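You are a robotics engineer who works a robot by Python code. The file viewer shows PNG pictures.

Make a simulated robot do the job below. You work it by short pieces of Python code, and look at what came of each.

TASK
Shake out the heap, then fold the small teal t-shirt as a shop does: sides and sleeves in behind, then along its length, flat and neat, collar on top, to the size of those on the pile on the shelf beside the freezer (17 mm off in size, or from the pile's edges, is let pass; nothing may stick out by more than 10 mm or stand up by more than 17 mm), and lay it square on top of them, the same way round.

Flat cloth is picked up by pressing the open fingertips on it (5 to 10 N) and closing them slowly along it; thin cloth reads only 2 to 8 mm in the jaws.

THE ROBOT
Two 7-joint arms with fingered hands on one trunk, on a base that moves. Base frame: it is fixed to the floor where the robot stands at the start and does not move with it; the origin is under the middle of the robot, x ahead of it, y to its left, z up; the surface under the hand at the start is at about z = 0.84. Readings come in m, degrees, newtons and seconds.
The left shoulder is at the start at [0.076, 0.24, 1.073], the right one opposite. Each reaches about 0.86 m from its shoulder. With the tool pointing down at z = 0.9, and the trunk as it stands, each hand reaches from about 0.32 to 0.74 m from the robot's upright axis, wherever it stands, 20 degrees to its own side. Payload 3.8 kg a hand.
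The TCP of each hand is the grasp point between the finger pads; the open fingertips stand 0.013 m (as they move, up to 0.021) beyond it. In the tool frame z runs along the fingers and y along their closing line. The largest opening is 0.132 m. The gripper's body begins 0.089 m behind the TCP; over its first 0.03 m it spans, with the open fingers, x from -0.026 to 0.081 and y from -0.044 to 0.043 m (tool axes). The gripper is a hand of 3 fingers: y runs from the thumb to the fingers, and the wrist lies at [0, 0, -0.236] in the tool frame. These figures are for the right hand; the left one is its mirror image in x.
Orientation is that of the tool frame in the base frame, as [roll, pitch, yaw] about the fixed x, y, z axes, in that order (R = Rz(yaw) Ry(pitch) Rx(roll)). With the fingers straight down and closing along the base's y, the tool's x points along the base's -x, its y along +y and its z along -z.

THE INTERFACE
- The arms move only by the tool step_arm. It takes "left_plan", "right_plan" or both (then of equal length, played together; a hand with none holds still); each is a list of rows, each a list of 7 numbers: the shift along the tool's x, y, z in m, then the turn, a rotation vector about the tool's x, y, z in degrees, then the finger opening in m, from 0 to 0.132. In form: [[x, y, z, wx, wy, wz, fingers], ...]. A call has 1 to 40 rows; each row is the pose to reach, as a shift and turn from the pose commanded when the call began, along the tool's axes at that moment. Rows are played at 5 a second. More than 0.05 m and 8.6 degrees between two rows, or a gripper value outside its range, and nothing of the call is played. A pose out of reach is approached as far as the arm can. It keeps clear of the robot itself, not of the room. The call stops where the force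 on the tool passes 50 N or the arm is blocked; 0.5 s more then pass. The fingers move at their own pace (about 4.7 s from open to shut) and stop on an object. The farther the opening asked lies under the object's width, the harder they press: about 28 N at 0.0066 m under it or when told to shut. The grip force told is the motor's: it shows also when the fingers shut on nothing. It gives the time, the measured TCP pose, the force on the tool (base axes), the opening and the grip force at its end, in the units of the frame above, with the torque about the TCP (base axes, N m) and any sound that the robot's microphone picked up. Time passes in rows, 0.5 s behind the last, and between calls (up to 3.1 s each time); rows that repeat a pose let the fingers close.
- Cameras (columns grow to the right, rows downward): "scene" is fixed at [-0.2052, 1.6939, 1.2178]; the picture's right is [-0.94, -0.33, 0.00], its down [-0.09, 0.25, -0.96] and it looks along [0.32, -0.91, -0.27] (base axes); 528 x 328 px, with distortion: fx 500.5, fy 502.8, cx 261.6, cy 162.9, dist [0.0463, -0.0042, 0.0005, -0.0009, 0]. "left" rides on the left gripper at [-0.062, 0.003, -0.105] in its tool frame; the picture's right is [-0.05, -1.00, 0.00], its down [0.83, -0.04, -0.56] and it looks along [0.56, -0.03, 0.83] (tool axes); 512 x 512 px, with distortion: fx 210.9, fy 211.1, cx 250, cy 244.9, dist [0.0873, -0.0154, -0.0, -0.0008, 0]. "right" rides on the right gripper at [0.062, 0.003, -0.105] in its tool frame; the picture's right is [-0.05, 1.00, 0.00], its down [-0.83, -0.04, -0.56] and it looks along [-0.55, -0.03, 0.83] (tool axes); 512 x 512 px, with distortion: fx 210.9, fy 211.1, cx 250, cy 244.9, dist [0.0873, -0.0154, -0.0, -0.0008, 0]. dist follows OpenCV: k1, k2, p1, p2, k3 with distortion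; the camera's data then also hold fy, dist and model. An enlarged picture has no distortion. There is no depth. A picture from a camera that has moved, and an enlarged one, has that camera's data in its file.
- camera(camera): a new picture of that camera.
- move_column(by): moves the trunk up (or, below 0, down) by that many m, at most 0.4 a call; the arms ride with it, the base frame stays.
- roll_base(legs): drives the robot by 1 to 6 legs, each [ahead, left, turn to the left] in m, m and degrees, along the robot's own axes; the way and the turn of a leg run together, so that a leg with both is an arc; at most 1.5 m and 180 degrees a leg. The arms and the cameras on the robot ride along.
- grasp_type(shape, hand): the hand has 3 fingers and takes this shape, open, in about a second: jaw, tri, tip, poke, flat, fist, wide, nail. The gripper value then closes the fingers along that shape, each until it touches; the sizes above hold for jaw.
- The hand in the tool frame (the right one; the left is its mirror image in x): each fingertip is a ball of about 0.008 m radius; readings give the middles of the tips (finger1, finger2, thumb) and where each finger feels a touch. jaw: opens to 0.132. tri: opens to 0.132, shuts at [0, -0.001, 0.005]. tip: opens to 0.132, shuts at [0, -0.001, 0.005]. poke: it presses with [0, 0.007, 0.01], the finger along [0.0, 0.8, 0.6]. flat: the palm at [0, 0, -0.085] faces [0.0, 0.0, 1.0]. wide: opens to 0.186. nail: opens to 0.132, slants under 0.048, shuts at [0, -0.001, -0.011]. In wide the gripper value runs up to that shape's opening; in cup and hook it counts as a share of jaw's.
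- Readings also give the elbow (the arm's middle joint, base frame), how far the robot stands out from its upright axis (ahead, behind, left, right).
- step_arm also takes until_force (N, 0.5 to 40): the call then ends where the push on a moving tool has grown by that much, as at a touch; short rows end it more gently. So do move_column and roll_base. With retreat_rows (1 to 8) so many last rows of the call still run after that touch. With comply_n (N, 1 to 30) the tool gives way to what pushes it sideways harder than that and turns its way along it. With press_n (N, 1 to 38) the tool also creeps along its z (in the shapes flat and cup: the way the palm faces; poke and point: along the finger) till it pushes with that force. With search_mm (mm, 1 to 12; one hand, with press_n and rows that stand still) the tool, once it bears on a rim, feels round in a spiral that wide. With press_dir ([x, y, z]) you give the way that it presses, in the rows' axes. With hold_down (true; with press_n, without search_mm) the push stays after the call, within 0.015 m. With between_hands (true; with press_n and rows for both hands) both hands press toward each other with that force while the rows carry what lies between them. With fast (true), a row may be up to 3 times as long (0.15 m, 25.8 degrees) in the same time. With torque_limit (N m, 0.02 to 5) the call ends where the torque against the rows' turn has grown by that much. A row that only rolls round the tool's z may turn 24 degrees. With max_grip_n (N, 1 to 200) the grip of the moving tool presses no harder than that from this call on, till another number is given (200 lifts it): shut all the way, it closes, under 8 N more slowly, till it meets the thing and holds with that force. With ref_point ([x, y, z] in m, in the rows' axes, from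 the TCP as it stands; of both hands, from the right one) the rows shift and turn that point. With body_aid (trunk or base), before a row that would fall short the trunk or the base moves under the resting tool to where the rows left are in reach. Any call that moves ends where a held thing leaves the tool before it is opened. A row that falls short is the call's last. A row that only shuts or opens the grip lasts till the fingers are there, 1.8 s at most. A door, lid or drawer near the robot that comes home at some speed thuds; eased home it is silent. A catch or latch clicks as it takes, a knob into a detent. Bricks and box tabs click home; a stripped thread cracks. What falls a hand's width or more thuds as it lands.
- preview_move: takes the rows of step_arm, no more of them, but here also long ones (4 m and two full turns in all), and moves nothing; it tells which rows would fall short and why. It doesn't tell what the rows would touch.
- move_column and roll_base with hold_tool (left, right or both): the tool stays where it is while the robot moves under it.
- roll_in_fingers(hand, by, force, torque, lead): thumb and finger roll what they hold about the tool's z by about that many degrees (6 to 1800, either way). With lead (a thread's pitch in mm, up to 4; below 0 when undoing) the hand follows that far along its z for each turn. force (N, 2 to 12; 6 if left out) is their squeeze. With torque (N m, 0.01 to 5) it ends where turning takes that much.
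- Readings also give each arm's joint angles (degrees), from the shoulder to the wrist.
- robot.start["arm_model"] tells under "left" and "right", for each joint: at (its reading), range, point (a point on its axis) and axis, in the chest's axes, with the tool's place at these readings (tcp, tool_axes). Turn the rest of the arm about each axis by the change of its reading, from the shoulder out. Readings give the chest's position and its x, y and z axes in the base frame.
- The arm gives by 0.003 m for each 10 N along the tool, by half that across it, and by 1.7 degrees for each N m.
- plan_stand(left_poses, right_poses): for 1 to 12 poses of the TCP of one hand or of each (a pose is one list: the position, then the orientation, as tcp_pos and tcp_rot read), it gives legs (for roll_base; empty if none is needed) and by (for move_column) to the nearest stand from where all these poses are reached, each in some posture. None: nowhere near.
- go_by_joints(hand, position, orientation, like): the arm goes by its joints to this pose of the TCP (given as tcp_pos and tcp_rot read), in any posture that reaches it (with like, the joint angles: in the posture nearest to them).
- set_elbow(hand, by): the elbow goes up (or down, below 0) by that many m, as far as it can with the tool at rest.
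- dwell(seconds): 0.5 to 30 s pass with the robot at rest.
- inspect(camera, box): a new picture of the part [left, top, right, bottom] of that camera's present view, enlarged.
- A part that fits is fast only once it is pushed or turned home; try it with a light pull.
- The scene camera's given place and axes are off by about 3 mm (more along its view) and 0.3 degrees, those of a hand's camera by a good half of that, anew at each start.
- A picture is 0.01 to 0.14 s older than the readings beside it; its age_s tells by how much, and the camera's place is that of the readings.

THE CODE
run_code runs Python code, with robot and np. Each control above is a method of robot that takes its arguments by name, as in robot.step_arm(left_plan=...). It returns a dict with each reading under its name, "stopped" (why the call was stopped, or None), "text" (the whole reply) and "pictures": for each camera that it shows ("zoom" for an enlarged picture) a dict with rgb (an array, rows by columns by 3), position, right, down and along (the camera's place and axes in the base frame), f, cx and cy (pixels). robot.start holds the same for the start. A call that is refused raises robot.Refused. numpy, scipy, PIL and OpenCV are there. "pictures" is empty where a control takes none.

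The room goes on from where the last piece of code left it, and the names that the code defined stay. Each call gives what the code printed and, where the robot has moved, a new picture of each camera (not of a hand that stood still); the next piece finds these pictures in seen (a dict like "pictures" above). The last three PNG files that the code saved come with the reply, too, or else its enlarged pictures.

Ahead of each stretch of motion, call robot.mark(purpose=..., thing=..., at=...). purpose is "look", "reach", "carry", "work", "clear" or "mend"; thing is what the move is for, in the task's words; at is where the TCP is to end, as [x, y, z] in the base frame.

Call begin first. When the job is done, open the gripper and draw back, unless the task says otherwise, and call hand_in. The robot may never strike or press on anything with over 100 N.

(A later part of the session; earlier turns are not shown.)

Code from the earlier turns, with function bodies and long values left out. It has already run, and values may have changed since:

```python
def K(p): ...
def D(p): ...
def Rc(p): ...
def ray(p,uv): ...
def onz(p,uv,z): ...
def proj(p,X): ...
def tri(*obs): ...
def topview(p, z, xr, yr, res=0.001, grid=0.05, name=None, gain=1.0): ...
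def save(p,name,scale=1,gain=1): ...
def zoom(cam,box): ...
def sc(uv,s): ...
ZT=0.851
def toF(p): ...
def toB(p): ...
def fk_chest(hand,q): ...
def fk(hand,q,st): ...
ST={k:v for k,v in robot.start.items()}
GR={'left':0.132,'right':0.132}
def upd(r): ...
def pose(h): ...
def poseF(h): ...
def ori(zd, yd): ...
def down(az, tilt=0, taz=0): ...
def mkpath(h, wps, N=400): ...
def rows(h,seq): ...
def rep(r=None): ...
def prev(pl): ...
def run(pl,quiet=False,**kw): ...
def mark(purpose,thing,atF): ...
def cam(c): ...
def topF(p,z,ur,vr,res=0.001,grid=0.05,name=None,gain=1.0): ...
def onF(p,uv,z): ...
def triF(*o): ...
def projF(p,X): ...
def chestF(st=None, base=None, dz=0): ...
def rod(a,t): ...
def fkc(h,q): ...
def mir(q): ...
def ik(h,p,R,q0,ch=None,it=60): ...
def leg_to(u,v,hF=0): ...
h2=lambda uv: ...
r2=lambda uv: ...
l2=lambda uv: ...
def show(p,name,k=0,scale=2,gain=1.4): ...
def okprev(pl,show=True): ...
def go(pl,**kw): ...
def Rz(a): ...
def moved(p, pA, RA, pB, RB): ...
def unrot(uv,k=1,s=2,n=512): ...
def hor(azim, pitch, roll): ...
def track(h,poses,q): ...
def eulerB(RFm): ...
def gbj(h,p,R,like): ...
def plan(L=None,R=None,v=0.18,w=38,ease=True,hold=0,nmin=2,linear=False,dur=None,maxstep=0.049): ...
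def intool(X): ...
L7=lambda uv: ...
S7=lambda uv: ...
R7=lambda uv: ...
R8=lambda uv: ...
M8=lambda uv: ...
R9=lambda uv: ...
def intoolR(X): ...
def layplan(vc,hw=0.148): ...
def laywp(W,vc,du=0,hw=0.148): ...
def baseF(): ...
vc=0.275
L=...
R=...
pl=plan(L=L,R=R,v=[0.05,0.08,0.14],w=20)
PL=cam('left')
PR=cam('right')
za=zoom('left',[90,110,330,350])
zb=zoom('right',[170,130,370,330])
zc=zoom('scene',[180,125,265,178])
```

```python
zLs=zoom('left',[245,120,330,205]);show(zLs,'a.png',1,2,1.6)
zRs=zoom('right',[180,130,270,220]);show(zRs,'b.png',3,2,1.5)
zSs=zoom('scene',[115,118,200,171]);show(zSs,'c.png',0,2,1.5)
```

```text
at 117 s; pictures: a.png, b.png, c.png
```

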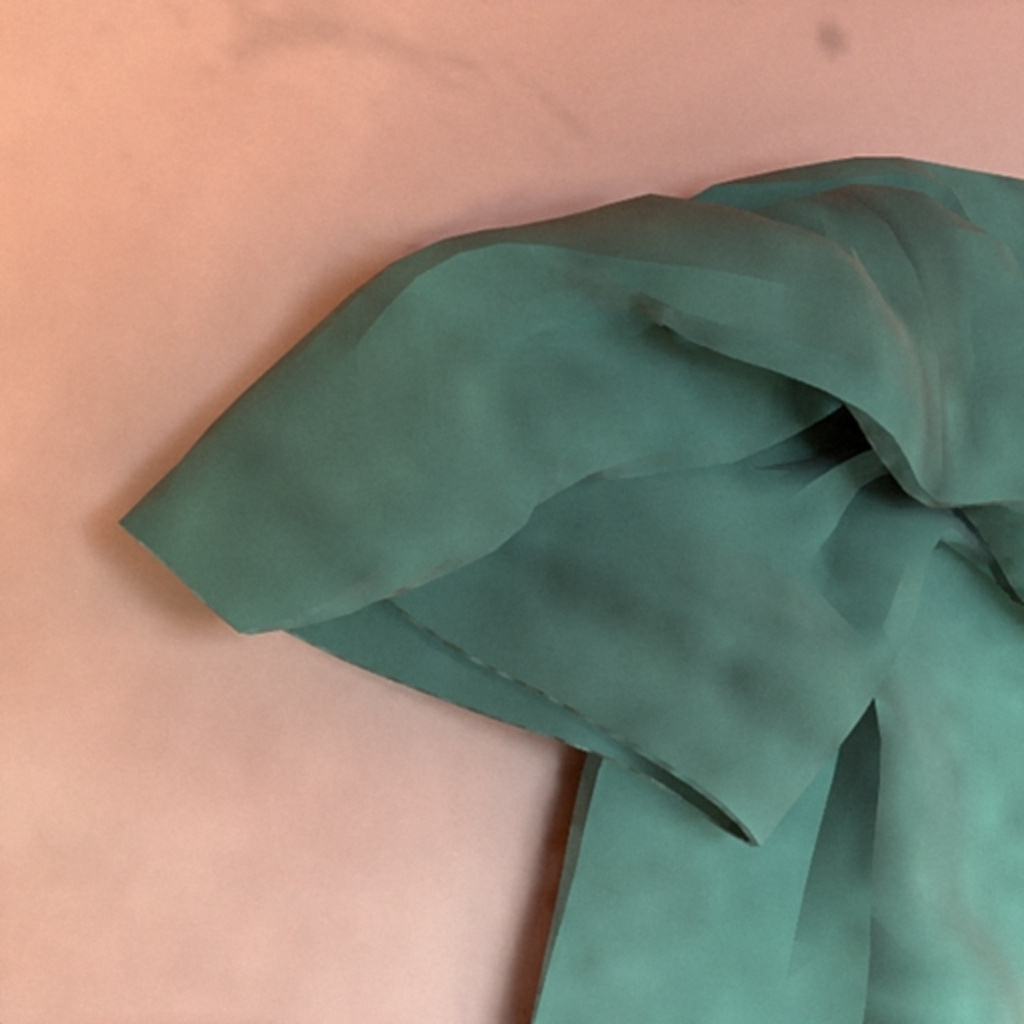

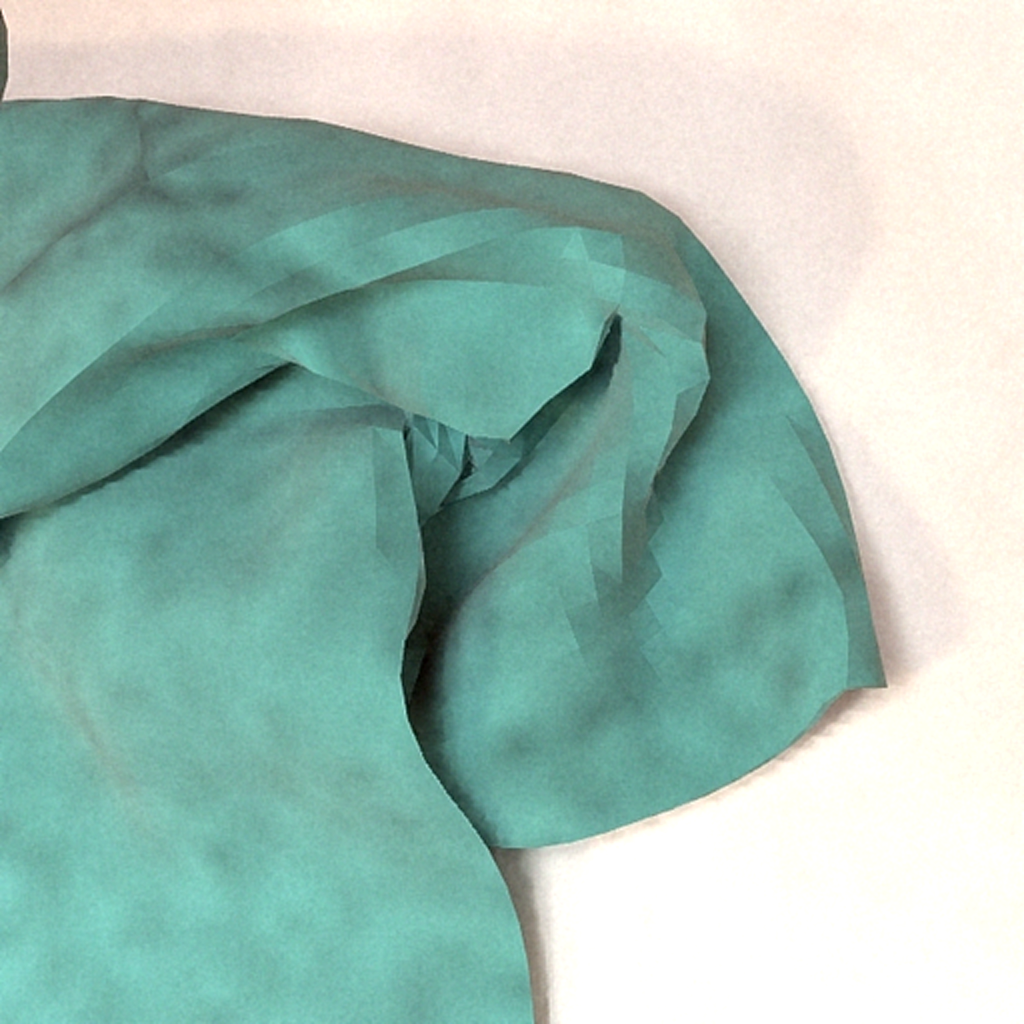

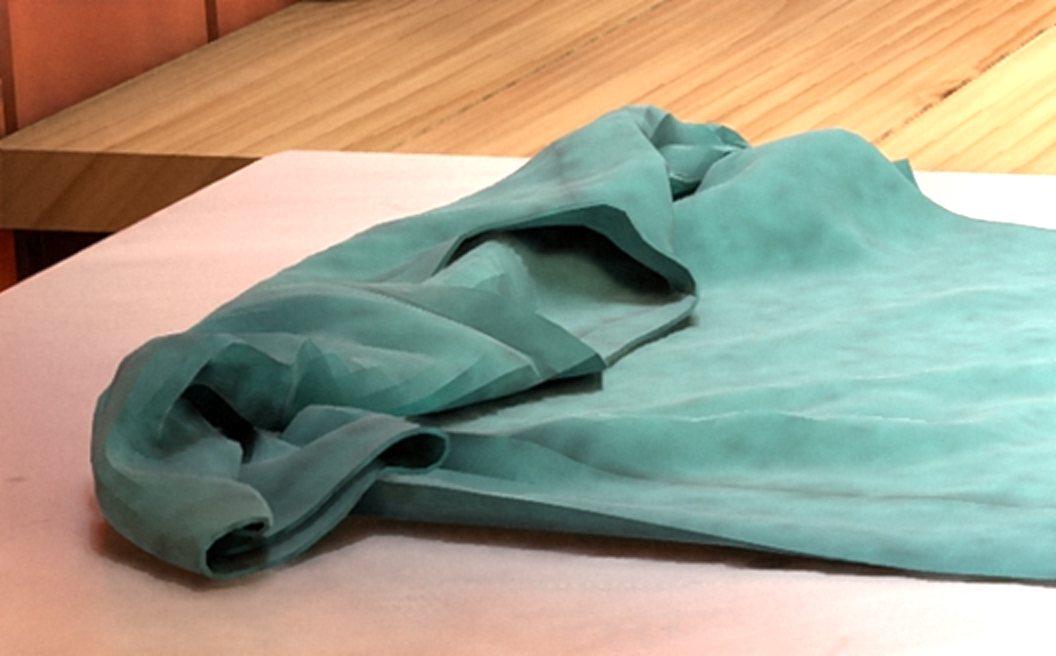

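```python
A=lambda uv:(zLs,unrot(uv,1));B=lambda uv:(zRs,unrot(uv,3));S=lambda uv:(zSs,sc(uv,2))
Ra=lambda uv:(zb,unrot(uv,3));La=lambda uv:(za,unrot(uv,1))
for nm,o in [('L underarm',[A((757,845)),S((449,447))]),
             ('L underarm3',[A((757,845)),S((449,447)),Ra((155,422))]),
             ('L tip',[A((121,522)),S((203,570))]),
             ('L top',[A((245,632)),S((270,522))]),
             ('L cuff mid',[A((600,755)),S((372,478))]),
             ('L body edge',[A((585,757)),S((375,482))]),
             ('R tip',[B((886,686)),S((907,160))]),
             ('R tip2',[B((886,686)),La((840,362))]),
             ('neck L',[La((527,322)),Ra((320,405)),S((603,370))]),
             ('neck R',[La((655,333)),Ra((463,391)),S((695,300))]),
             ('hem L',[La((146,961)),Ra((133,876)),(zc,sc((513,502),2))]),
             ]:
    X,e=triF(*o);print(nm,X,e)
print('R cuff',[onF(zRs,unrot(uv,3),0.855) for uv in((495,848),(700,800),(886,686),(430,700))])
print('spots',triF((PL,(77,17)),(PR,(324,326))),triF((PL,(358,187)),(PR,(185.5,293))))
```

```text
L underarm [0.6249 0.4143 0.8665] [0.0022, 0.0022]
L underarm3 [0.6237 0.4165 0.8685] [0.003, 0.0022, 0.0014]
L tip [0.6544 0.4827 0.8558] [0.0019, 0.0019]
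L top [0.643  0.4721 0.864 ] [0.0019, 0.0019]
L cuff mid [0.6347 0.4333 0.864 ] [0.0013, 0.0013]
L body edge [0.634  0.4347 0.8635] [0.0018, 0.0018]
R tip [0.6201 0.0802 0.8634] [0.0002, 0.0002]
R tip2 [0.6226 0.0828 0.8545] [0.0014, 0.0014]
neck L [0.6253 0.3173 0.861 ] [0.0039, 0.0009, 0.0033]
neck R [0.6263 0.2438 0.8615] [0.0033, 0.0015, 0.002]
hem L [0.4169 0.452  0.8535] [0.0069, 0.0043, 0.0034]
R cuff [array([0.6043, 0.1306, 0.855 ]), array([0.6091, 0.1044, 0.855 ]), array([0.6211, 0.0826, 0.855 ]), array([0.6242, 0.1387, 0.855 ])]
spots (array([0.4393, 0.5593, 0.8523]), [0.0055, 0.0055]) (array([0.7795, 0.4098, 0.8555]), [0.0008, 0.0008])
at 117 s; pictures: none, as the robot has not moved
```

```python
print([onF(zLs,unrot(uv,1),0.853) for uv in((121,522),(245,632),(430,243),(600,755),(560,900))])
gL=np.array([0.664,0.464,0.876]);gR=np.array([0.630,0.100,0.876])
RLg=down(178,8,-70);RRg=down(185,8,70)
pl=plan(L=[(gL+[-0.005,0.003,0.07],RLg,0.05),(gL,RLg,0.05)],R=[(gR+[-0.003,-0.003,0.07],RRg,0.05),(gR,RRg,0.05)],v=[0.13,0.07])
mark('reach','sleeves of the t-shirt',gR)
r=go(pl)
```

```text
[array([0.6567, 0.4828, 0.853 ]), array([0.6467, 0.4699, 0.853 ]), array([0.6948, 0.4522, 0.853 ]), array([0.6375, 0.4295, 0.853 ]), array([0.6196, 0.4335, 0.853 ])]
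left F [0.665  0.4633 0.8755] z [ 0.05 -0.13 -0.99] y [-1.    0.04 -0.06] w 0.05 ff 0.0 f [-0.2, 0.0, 0.8] q [108.1, 47.5, -68.0, 53.7, -87.1, 87.2, 27.4]
right F [0.6296 0.0997 0.8755] z [ 0.05  0.14 -0.99] y [-0.99 -0.09 -0.06] w 0.0507 ff 0.1 f [0.1, 0.0, 0.2] q [109.2, 54.9, -74.5, 69.2, 98.1, -83.0, -146.7]
stopped: None t 119.8
at 120 s; pictures: scene, right, left
```

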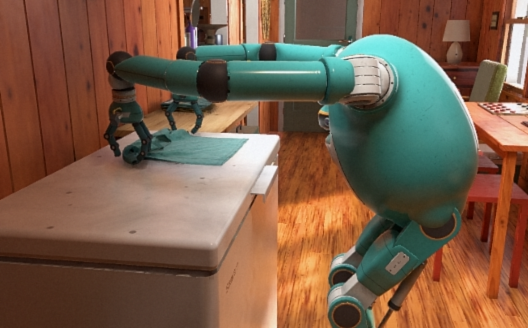

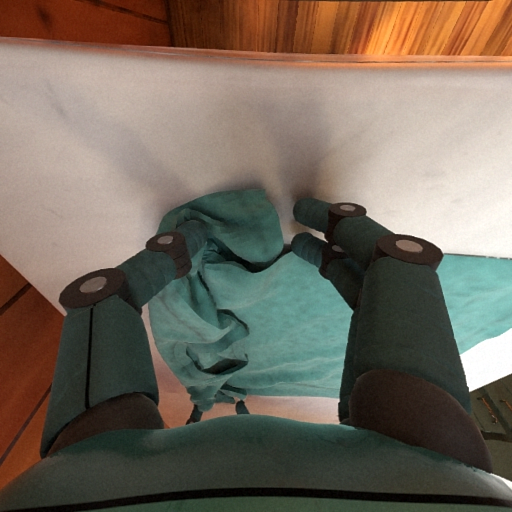

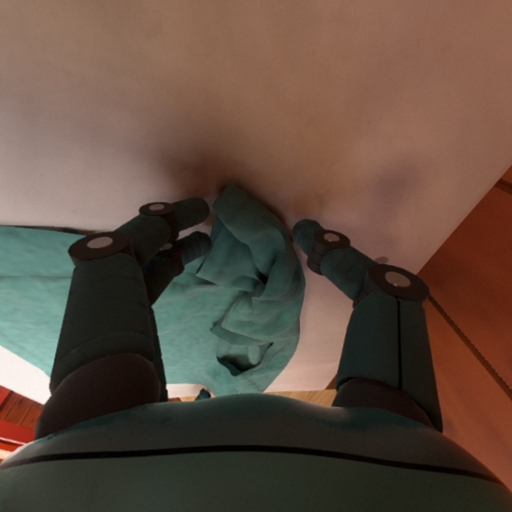

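```python
def pinch(hands,N=5,nstill=6,rate=0.005,nhold=4,**kw):
    pl={}
    n=int(np.ceil(max(GR[h] for h in hands)/rate))
    for h in hands:
        p,R=poseF(h);g0=GR[h]
        pl[h]=[(p,R,g0)]*nstill+[(p,R,g0*(1-(i+1)/n)) for i in range(n)]+[(p,R,0.0)]*nhold
    r=run(pl,press_n=N,**kw);return r
mark('reach','sleeves of the t-shirt',gR-[0,0,0.012])
r=pinch(['left','right'],4);print(r['text'])
```

```text
left F [0.6649 0.4608 0.861 ] z [ 0.05 -0.13 -0.99] y [-1.    0.03 -0.06] w 0.0041 ff 27.8 f [-0.4, 1.0, 4.4] q [106.9, 46.9, -68.3, 53.6, -87.6, 85.8, 27.5]
right F [0.6304 0.1014 0.8664] z [ 0.05  0.13 -0.99] y [-0.99 -0.09 -0.06] w 0.0037 ff 28.2 f [-0.8, -1.4, 3.7] q [108.3, 54.3, -74.3, 68.8, 97.4, -82.3, -146.7]
stopped: None t 128.6
time_s: 128.6
left_tcp_pos: [0.5718, 0.5723, 0.861]
left_tcp_rot: [-176.7, -7.4, -82.1]
left_contact_force: [-0.4, 1.0, 4.4]
left_mean force: [0.06, 0.15, 2.84]
left_ft_torque: [0.05, 0.01, 0.0]
left_grip_width: 0.0041
left_finger_force: 27.8
left_shape: jaw
left_fingertips: [[-0.0121, 0.0064, 0.0028], [0.0118, 0.0062, 0.0049], [0.0002, -0.0056, 0.0027]]
left_touch: [[-0.0159, 0.0034, 0.012], -, -]
left_joint angles: [106.9, 46.9, -68.3, 53.6, -87.6, 85.8, 27.5]
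left_elbow: [0.2639, 0.6721, 1.085]
right_tcp_pos: [0.6021, 0.2125, 0.8664]
right_tcp_rot: [-176.5, 7.4, -74.3]
right_contact_force: [-0.8, -1.4, 3.7]
right_mean force: [-0.1, -0.79, 3.26]
right_ft_torque: [0.09, -0.03, -0.01]
right_grip_width: 0.0037
right_finger_force: 28.2
right_shape: jaw
right_fingertips: [[0.0119, 0.0051, 0.0027], [-0.0121, 0.007, 0.0026], [0.0001, -0.005, 0.001]]
right_touch: [[0.0167, 0.0025, 0.0116], -, -]
right_joint angles: [108.3, 54.3, -74.3, 68.8, 97.4, -82.3, -146.7]
right_elbow: [0.3798, -0.027, 1.102]
left joints allow a turn about the tool's z of: [200.0, -140.0]
right joints allow a turn about the tool's z of: [320.0, -20.0]
trunk travel left (down, up): [-0.383, 0.099]
robot x, y, heading: [-0.0596, 0.2673, 10.3]
stands out: [0.73, 0.28, 0.4, 0.44]
chest position: [-0.0225, 0.2761, 1.0827]
chest axes: [[0.8845, 0.1648, -0.4364], [-0.1832, 0.9831, -0.0001], [0.4291, 0.08, 0.8997]]
stops so far: 1
at 129 s; pictures: scene, right, left
```

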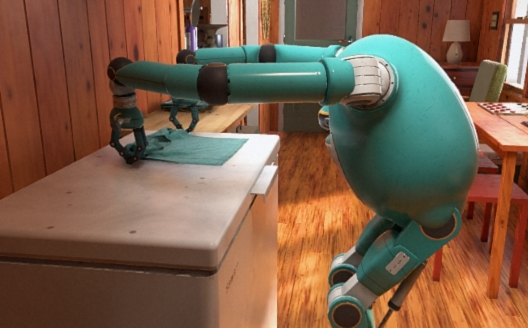

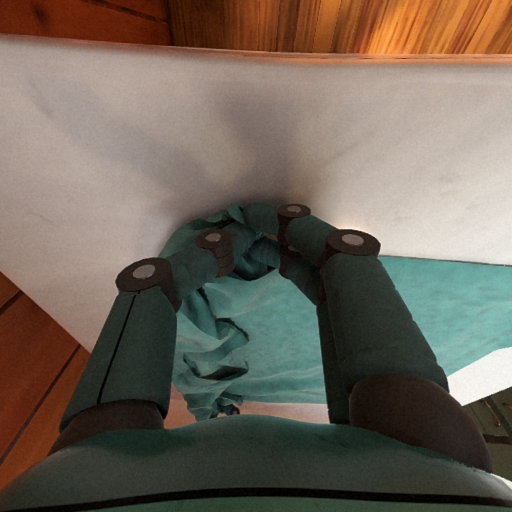

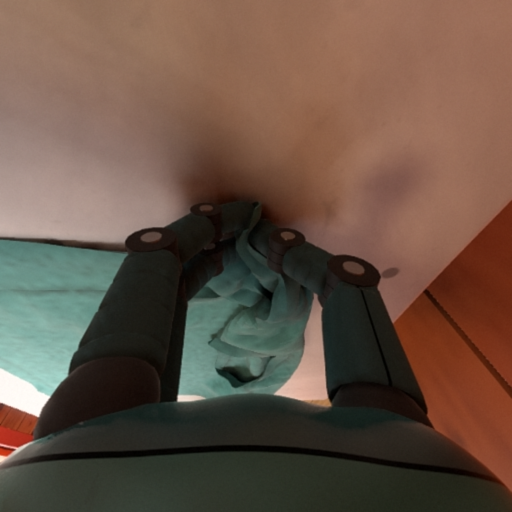

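```python
vc=0.28
L=[([0.655,vc+0.19,0.91],down(180,12,-70)),([0.59,vc+0.21,1.01],down(180,22,-65))]
R=[([0.632,vc-0.187,0.915],down(180,12,70)),([0.59,vc-0.21,1.013],down(180,22,65))]
pl=plan(L=L,R=R,v=0.1,w=25)
mark('work','shake out the t-shirt by its sleeves',R[-1][0])
r=go(pl)
zc=zoom('scene',[120,50,290,190]);show(zc,'c.png',0,2,1.3)
```

```text
left F [0.591  0.4906 1.0087] z [ 0.15 -0.34 -0.93] y [-0.99 -0.03 -0.15] w 0.0033 ff 12.1 f [-0.1, -0.2, 0.6] q [107.3, 70.6, -56.0, 82.7, -75.4, 88.2, 39.6]
right F [0.5903 0.0699 1.0124] z [ 0.16  0.34 -0.93] y [-0.99  0.03 -0.16] w 0.003 ff 12.9 f [-0.3, 0.0, -0.2] q [111.9, 72.3, -63.2, 83.8, 108.1, -84.8, -139.8]
stopped: None t 131.3
at 131 s; pictures: scene, right, left, c.png
```

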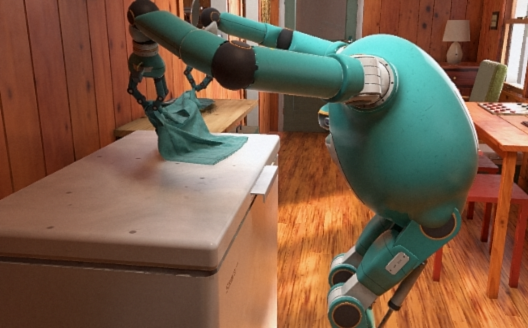

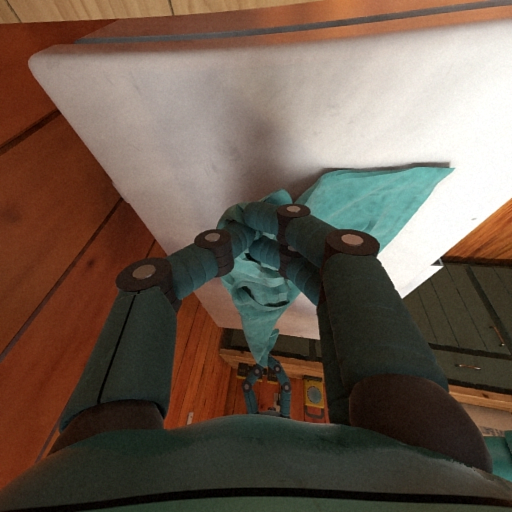

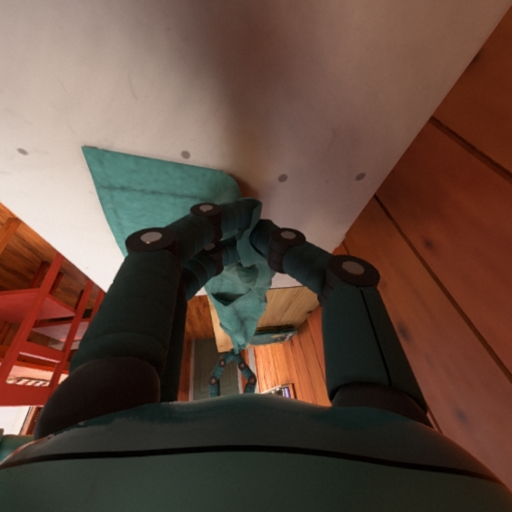

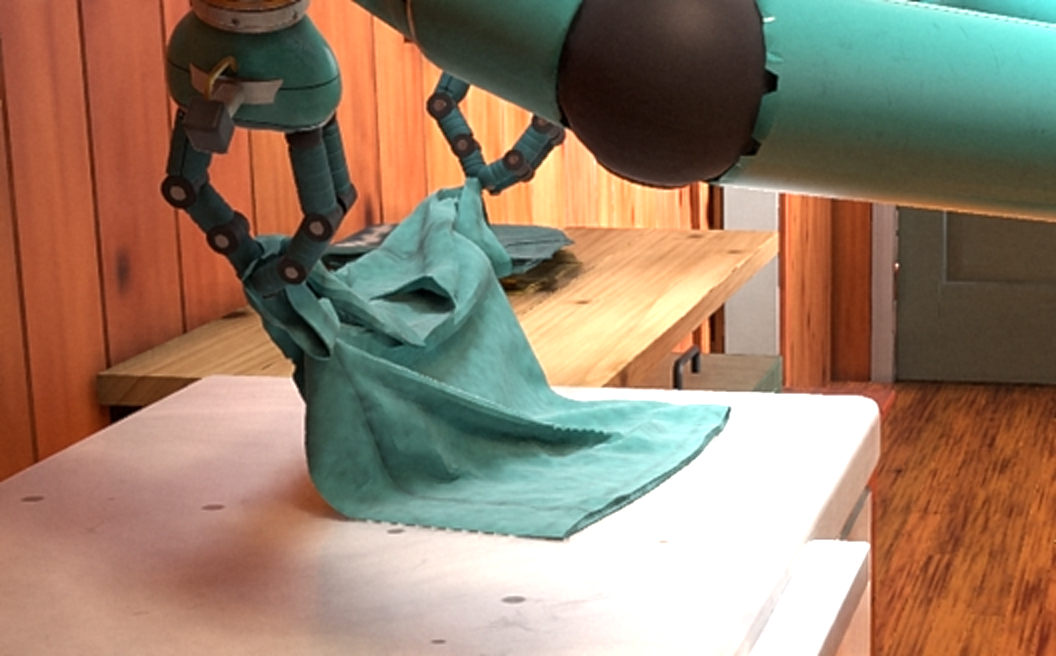

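```python
L=[([0.52,vc+0.218,1.10],down(180,32,-62)),([0.44,vc+0.225,1.19],down(180,40,-60))]
R=[([0.52,vc-0.218,1.103],down(180,32,62)),([0.44,vc-0.225,1.193],down(180,40,60))]
pl=plan(L=L,R=R,v=0.1,w=25,hold=2)
mark('work','shake out the t-shirt by its sleeves',R[-1][0])
r=go(pl)
zc=zoom('scene',[140,0,330,180]);show(zc,'c.png',0,2,1.3)
```

```text
left F [0.4392 0.5057 1.1891] z [ 0.33 -0.56 -0.76] y [-0.94 -0.1  -0.33] w 0.0033 ff 12.9 f [-0.6, -0.3, 0.8] q [109.8, 97.0, -36.8, 105.6, -52.7, 85.4, 50.8]
right F [0.4395 0.0559 1.1919] z [ 0.32  0.55 -0.77] y [-0.94  0.1  -0.32] w 0.003 ff 12.7 f [-0.2, -0.1, -0.6] q [119.1, 97.6, -47.0, 106.1, 128.2, -84.2, -128.6]
stopped: None t 134.8
at 135 s; pictures: scene, right, left, c.png
```

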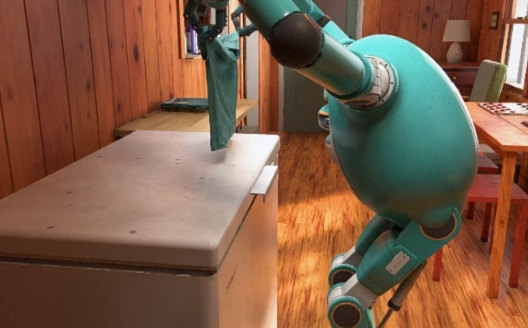

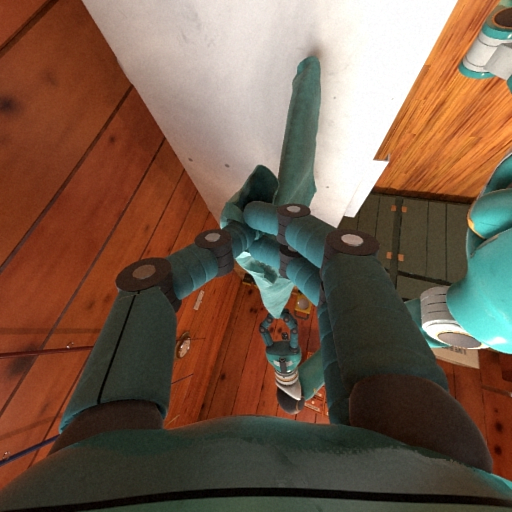

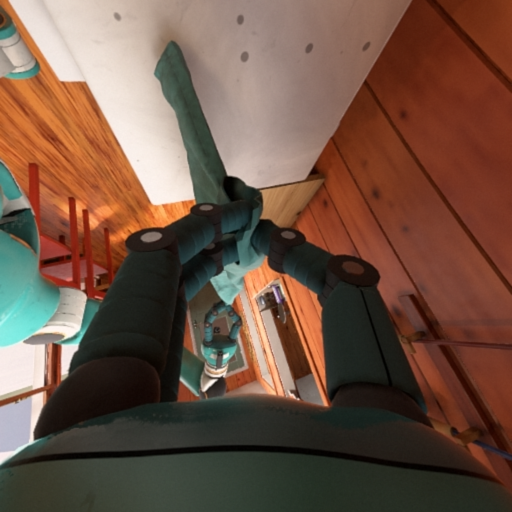

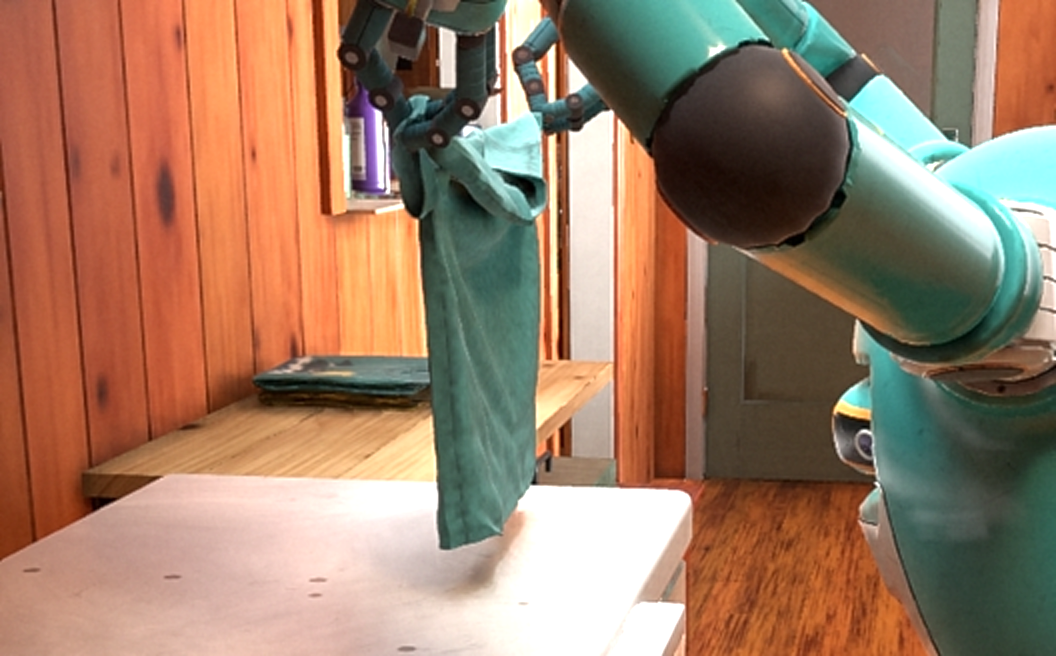

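```python
pL,RLm=poseF('left');pR,RRm=poseF('right')
RLh=down(180,40,-60);RRh=down(180,40,60)
a=np.array([0.44,vc+0.236,1.21]);b=np.array([0.44,vc-0.236,1.213])
offs=[(0,0.5,0),(0,1,0),(0.02,1,0.045),(-0.02,1,-0.025),(0.02,1,0.045),(-0.02,1,-0.025),(0,1,0),(0,1,0),(0,1,0),(0,1,0)]
pl={'left':[(pL+(a-pL)*k+[du,0,dz],RLh,0.0) for du,k,dz in offs],'right':[(pR+(b-pR)*k+[du,0,dz],RRh,0.0) for du,k,dz in offs]}
mark('work','shake out the t-shirt by its sleeves',b)
r=run(pl,fast=True);print(r.get('left_mean force'),r.get('right_mean force'))
```

```text
left F [0.4397 0.5154 1.2103] z [ 0.32 -0.56 -0.76] y [-0.94 -0.1  -0.32] w 0.0015 ff 12.3 f [-0.9, -0.3, 1.0] q [111.9, 94.9, -35.5, 101.0, -53.0, 90.4, 50.6]
right F [0.4393 0.0444 1.2132] z [ 0.32  0.56 -0.76] y [-0.94  0.1  -0.32] w 0.0 ff 13.4 f [-0.6, 0.2, -0.2] q [119.5, 96.8, -44.6, 102.1, 128.6, -87.9, -129.5]
stopped: None t 137.5
[-0.77, -0.64, 0.88] [-0.34, 0.19, -0.1]
at 138 s; pictures: scene, right, left
```

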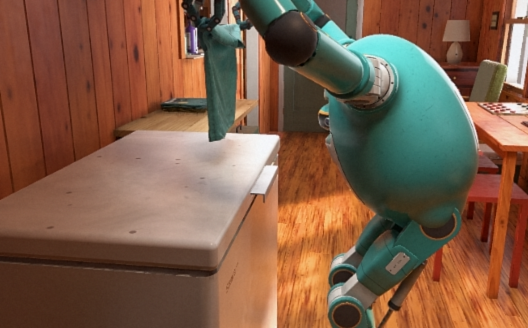

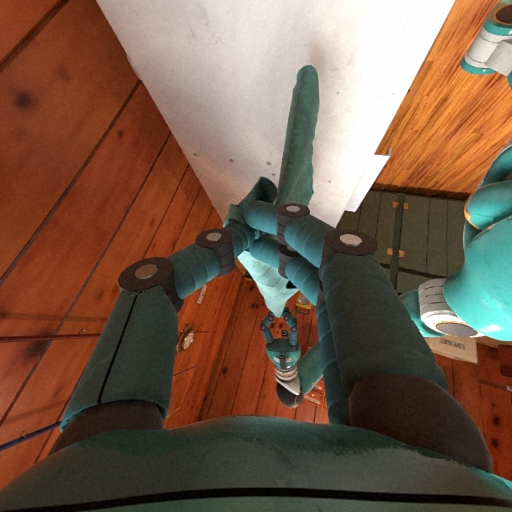

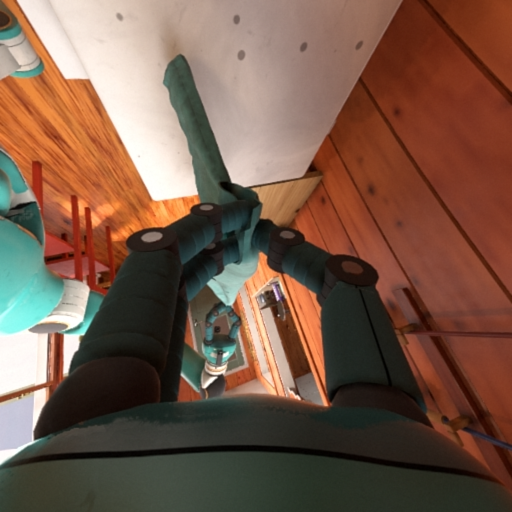

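```python
zc=zoom('scene',[170,10,280,160]);show(zc,'c.png',0,3,1.4)
za=zoom('left',[110,30,290,210]);show(za,'a.png',2,2,1.8)
zb=zoom('right',[210,40,390,220]);show(zb,'b.png',2,2,1.5)
```

```text
at 140 s; pictures: c.png, a.png, b.png
```

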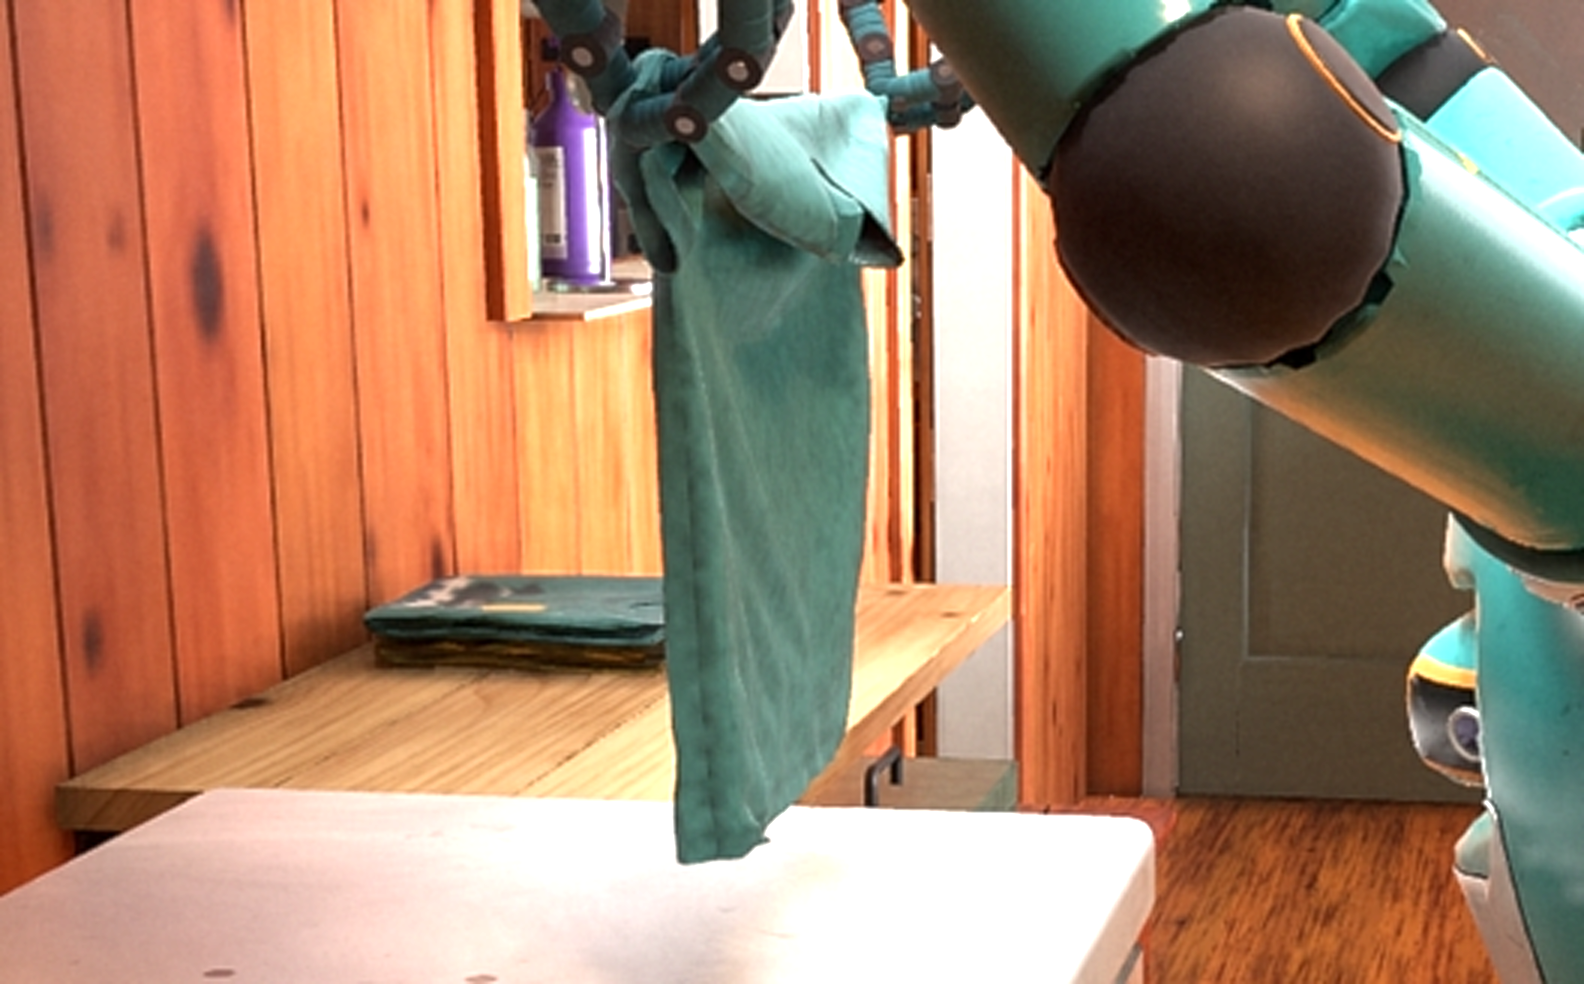

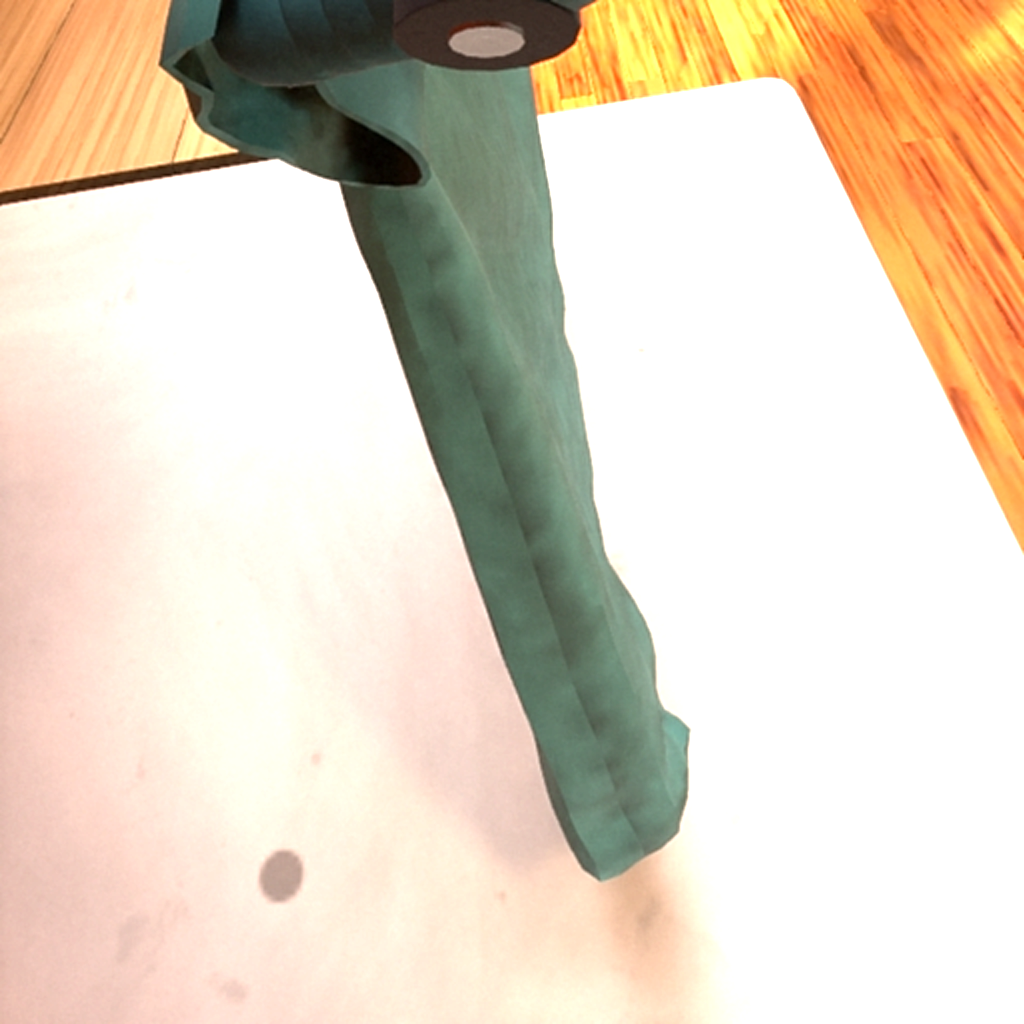

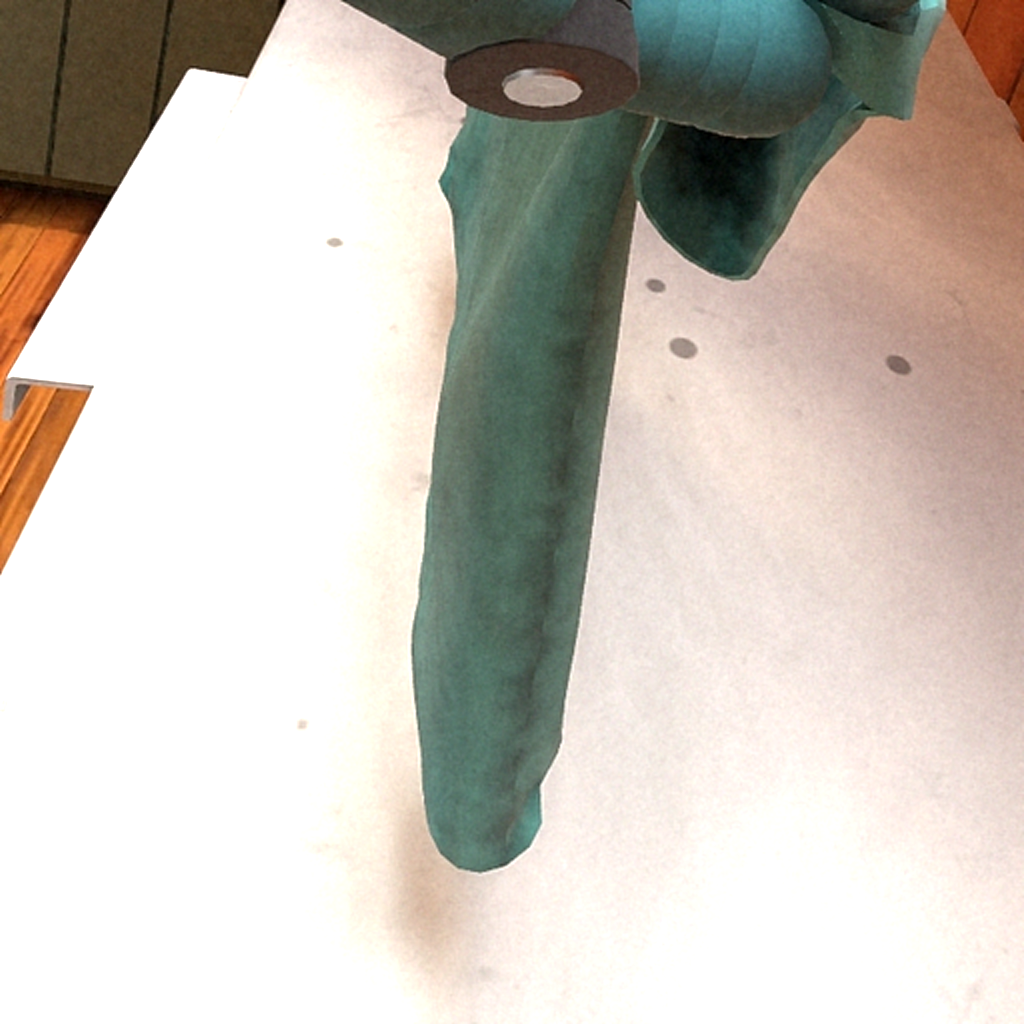

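```python
def lw(W,vc):
    L=[([u,vc+hw,z],down(180,t,-a)) for u,z,hw,t,a in W];R=[([u,vc-hw,z+0.004],down(180,t,a)) for u,z,hw,t,a in W]
    return L,R
W=[(0.335,1.20,0.236,35,85),(0.315,1.145,0.236,30,88),(0.39,1.085,0.236,27,80),(0.52,0.985,0.236,20,70),(0.61,0.905,0.236,14,60)]
L,R=lw(W,0.28)
ch=chestF()
pl=plan(L=L,R=R,v=0.1,w=25);okprev(pl)
track('left',L,ST['left_joint angles']);track('right',R,ST['right_joint angles']);
```

```text
30 rows: ['every row is in reach']
left [0.34 0.52 1.2 ] [119. 103. -43. 107. -34.  97.  56.] 0.0 0.0 [0.15 0.8  1.2 ]
left [0.32 0.52 1.14] [113. 109. -43. 117. -34.  93.  54.] 0.0 0.0 [0.13 0.81 1.2 ]
left [0.39 0.52 1.08] [110. 103. -52. 116. -48.  86.  49.] 0.0 0.0 [0.16 0.81 1.19]
left [0.52 0.52 0.98] [111.  85. -69. 100. -67.  79.  42.] 0.0 0.0 [0.25 0.77 1.16]
left [0.61 0.52 0.9 ] [112.  69. -80.  80. -75.  76.  34.] 0.0 0.0 [0.32 0.71 1.14]
right [0.34 0.04 1.2 ] [ 115.  101.  -37.  107.  145.  -98. -120.] 0.0 0.0 [ 0.17 -0.25  1.2 ]
right [0.32 0.04 1.15] [ 109.  107.  -37.  118.  146.  -93. -123.] 0.0 0.0 [ 0.14 -0.26  1.19]
right [0.39 0.04 1.09] [ 101.  100.  -40.  116.  131.  -88. -128.] 0.0 0.0 [ 0.18 -0.25  1.18]
right [0.52 0.04 0.99] [ 102.   83.  -56.  101.  109.  -85. -135.] 0.0 0.0 [ 0.27 -0.21  1.14]
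right [0.61 0.04 0.91] [ 105.   68.  -67.   81.   99.  -81. -143.] 0.0 0.0 [ 0.33 -0.16  1.11]
at 140 s; pictures: scene
```

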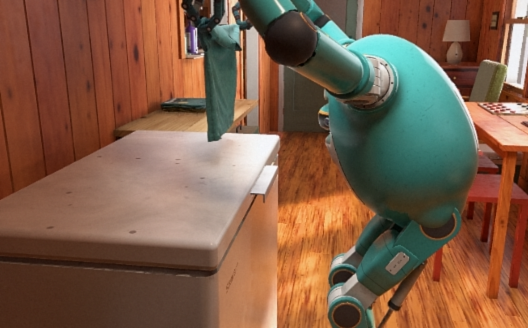

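```python
W=[(0.33,1.195,0.236,35,85),(0.312,1.135,0.236,30,88),(0.39,1.08,0.236,27,80),(0.52,0.98,0.236,20,70),(0.605,0.905,0.236,14,60)]
L,R=lw(W,0.29)
pl=plan(L=L,R=R,v=0.1,w=25)
mark('work','lay the t-shirt flat, face down',R[-1][0])
r=go(pl)
zc=zoom('scene',[130,90,300,195]);show(zc,'c.png',0,2,1.2)
```

```text
left F [0.6047 0.527  0.9049] z [ 0.12 -0.2  -0.97] y [-0.99 -0.01 -0.12] w 0.0011 ff 12.8 f [-0.2, -0.6, 0.7] q [99.1, 68.2, -59.4, 81.1, -84.4, 84.7, 35.6]
right F [0.6052 0.0525 0.9087] z [ 0.12  0.21 -0.97] y [-0.99  0.02 -0.12] w 0.0 ff 13.1 f [0.0, 0.7, 0.5] q [105.2, 68.2, -68.1, 82.5, 99.5, -80.6, -141.2]
stopped: None t 146.0
at 146 s; pictures: scene, right, left, c.png
```

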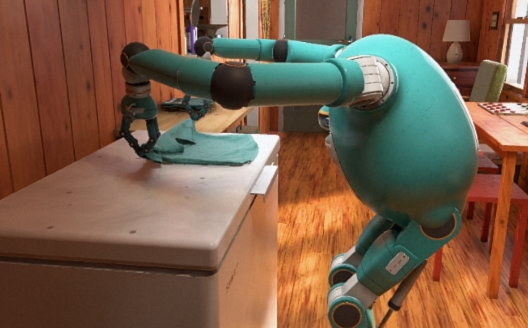

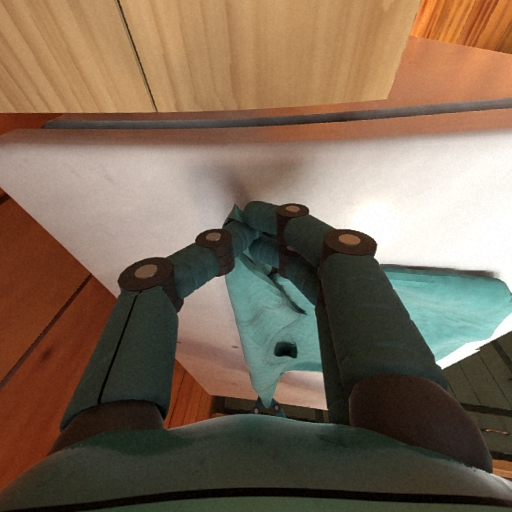

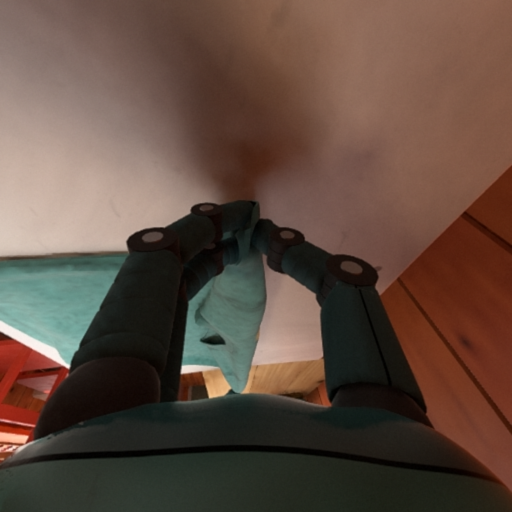

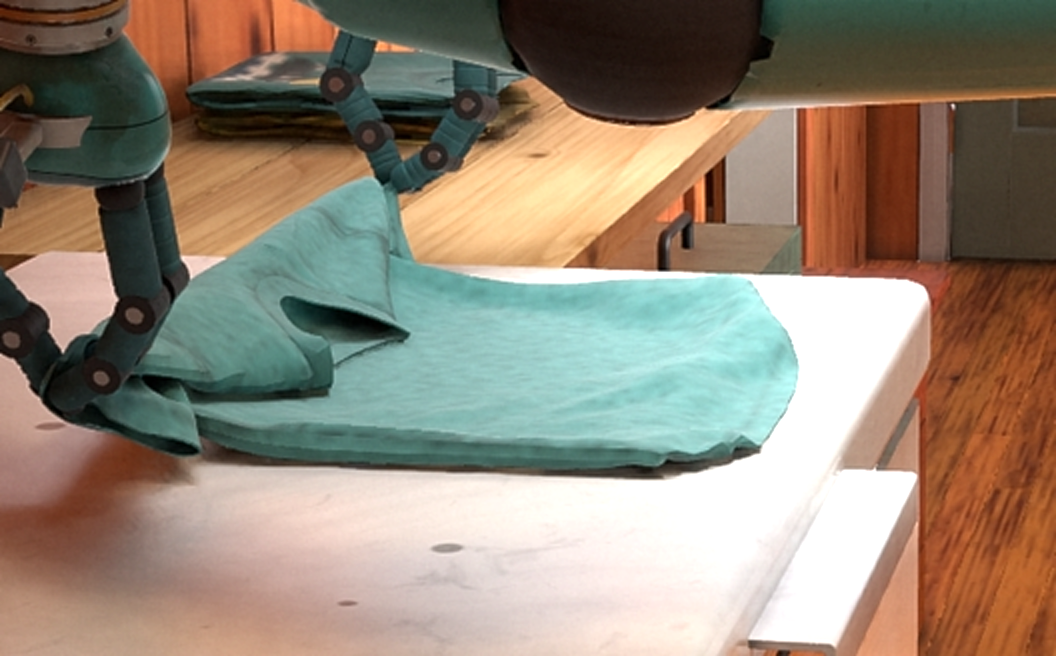

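```python
print('hem L when hands at u=0.44:',triF((za,unrot((603,878),2)),(zoom('scene',[170,10,280,160]),sc((680,860),3))))
def lw2(W,vc):
    L=[([u,vc+hw,z],down(180,t,-a)) for u,z,hw,t,a in W];R=[([u,vc-hw,z+0.004],down(180,t,a)) for u,z,hw,t,a in W]
    return L,R
for ub,ta in((0.25,100),(0.25,115),(0.26,125)):
    W=[(0.50,1.05,0.236,22,70),(0.36,1.19,0.236,33,88),(ub,1.19,0.236,35,ta),(ub,1.08,0.236,30,ta),(0.36,0.99,0.236,24,95),(0.50,0.94,0.236,18,75),(0.61,0.90,0.236,14,60)]
    L,R=lw2(W,0.29)
    pl=plan(L=L,R=R,v=0.15,w=30);okprev(pl)
    track('left',L,ST['left_joint angles'])
```

```text
hem L when hands at u=0.44: (array([0.4523, 0.4375, 0.9161]), [0.0003, 0.0003])
36 rows: ['every row is in reach']
left [0.5  0.53 1.05] [113.  88. -61.  99. -62.  87.  43.] 0.0 0.0 [0.24 0.78 1.17]
left [0.36 0.53 1.19] [127. 101. -55. 103. -36.  99.  52.] 0.0 0.0 [0.17 0.8  1.21]
left [0.25 0.53 1.19] [117. 113. -41. 115. -20. 100.  58.] 0.0 0.0 [0.1  0.81 1.2 ]
left [0.25 0.53 1.08] [108. 125. -50. 132. -27.  86.  43.] 0.0 0.0 [0.04 0.81 1.2 ]
left [0.36 0.53 0.99] [ 97. 107. -55. 125. -50.  78.  44.] 0.0 0.0 [0.14 0.81 1.18]
left [0.5  0.53 0.94] [105.  87. -68. 105. -69.  77.  42.] 0.0 0.0 [0.24 0.78 1.15]
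left [0.61 0.53 0.9 ] [110.  70. -78.  80. -75.  76.  33.] 0.0 0.0 [0.32 0.72 1.13]
36 rows: ['every row is in reach']
left [0.5  0.53 1.05] [113.  88. -61.  99. -62.  87.  43.] 0.0 0.0 [0.24 0.78 1.17]
left [0.36 0.53 1.19] [127. 101. -55. 103. -36.  99.  52.] 0.0 0.0 [0.17 0.8  1.21]
left [0.25 0.53 1.19] [123. 107. -48. 112. -19. 106.  63.] 0.0 0.0 [0.13 0.81 1.2 ]
left [0.25 0.53 1.08] [104. 118. -47. 128. -26.  92.  48.] 0.0 0.0 [0.08 0.81 1.2 ]
left [0.36 0.53 0.99] [ 89. 107. -46. 125. -50.  78.  45.] 0.0 0.0 [0.14 0.81 1.17]
left [0.5  0.53 0.94] [101.  86. -63. 105. -70.  79.  43.] 0.0 0.0 [0.25 0.78 1.14]
left [0.61 0.53 0.9 ] [109.  70. -76.  80. -76.  77.  33.] 0.0 0.0 [0.32 0.72 1.13]
36 rows: ['every row is in reach']
left [0.5  0.53 1.05] [113.  88. -61.  99. -62.  87.  43.] 0.0 0.0 [0.24 0.78 1.17]
left [0.36 0.53 1.19] [127. 101. -55. 103. -36.  99.  52.] 0.0 0.0 [0.17 0.8  1.21]
left [0.26 0.53 1.19] [128. 102. -56. 108. -19. 110.  65.] 0.0 0.0 [0.16 0.8  1.21]
left [0.26 0.53 1.08] [112. 111. -54. 125. -29.  97.  53.] 0.0 0.0 [0.12 0.81 1.19]
left [0.36 0.53 0.99] [100. 107. -58. 125. -50.  78.  44.] 0.0 0.0 [0.14 0.81 1.18]
left [0.5  0.53 0.94] [106.  87. -70. 105. -69.  76.  42.] 0.0 0.0 [0.24 0.78 1.15]
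left [0.61 0.53 0.9 ] [110.  70. -79.  80. -75.  75.  33.] 0.0 0.0 [0.32 0.72 1.14]
at 147 s; pictures: scene, 185_zoom.png
```

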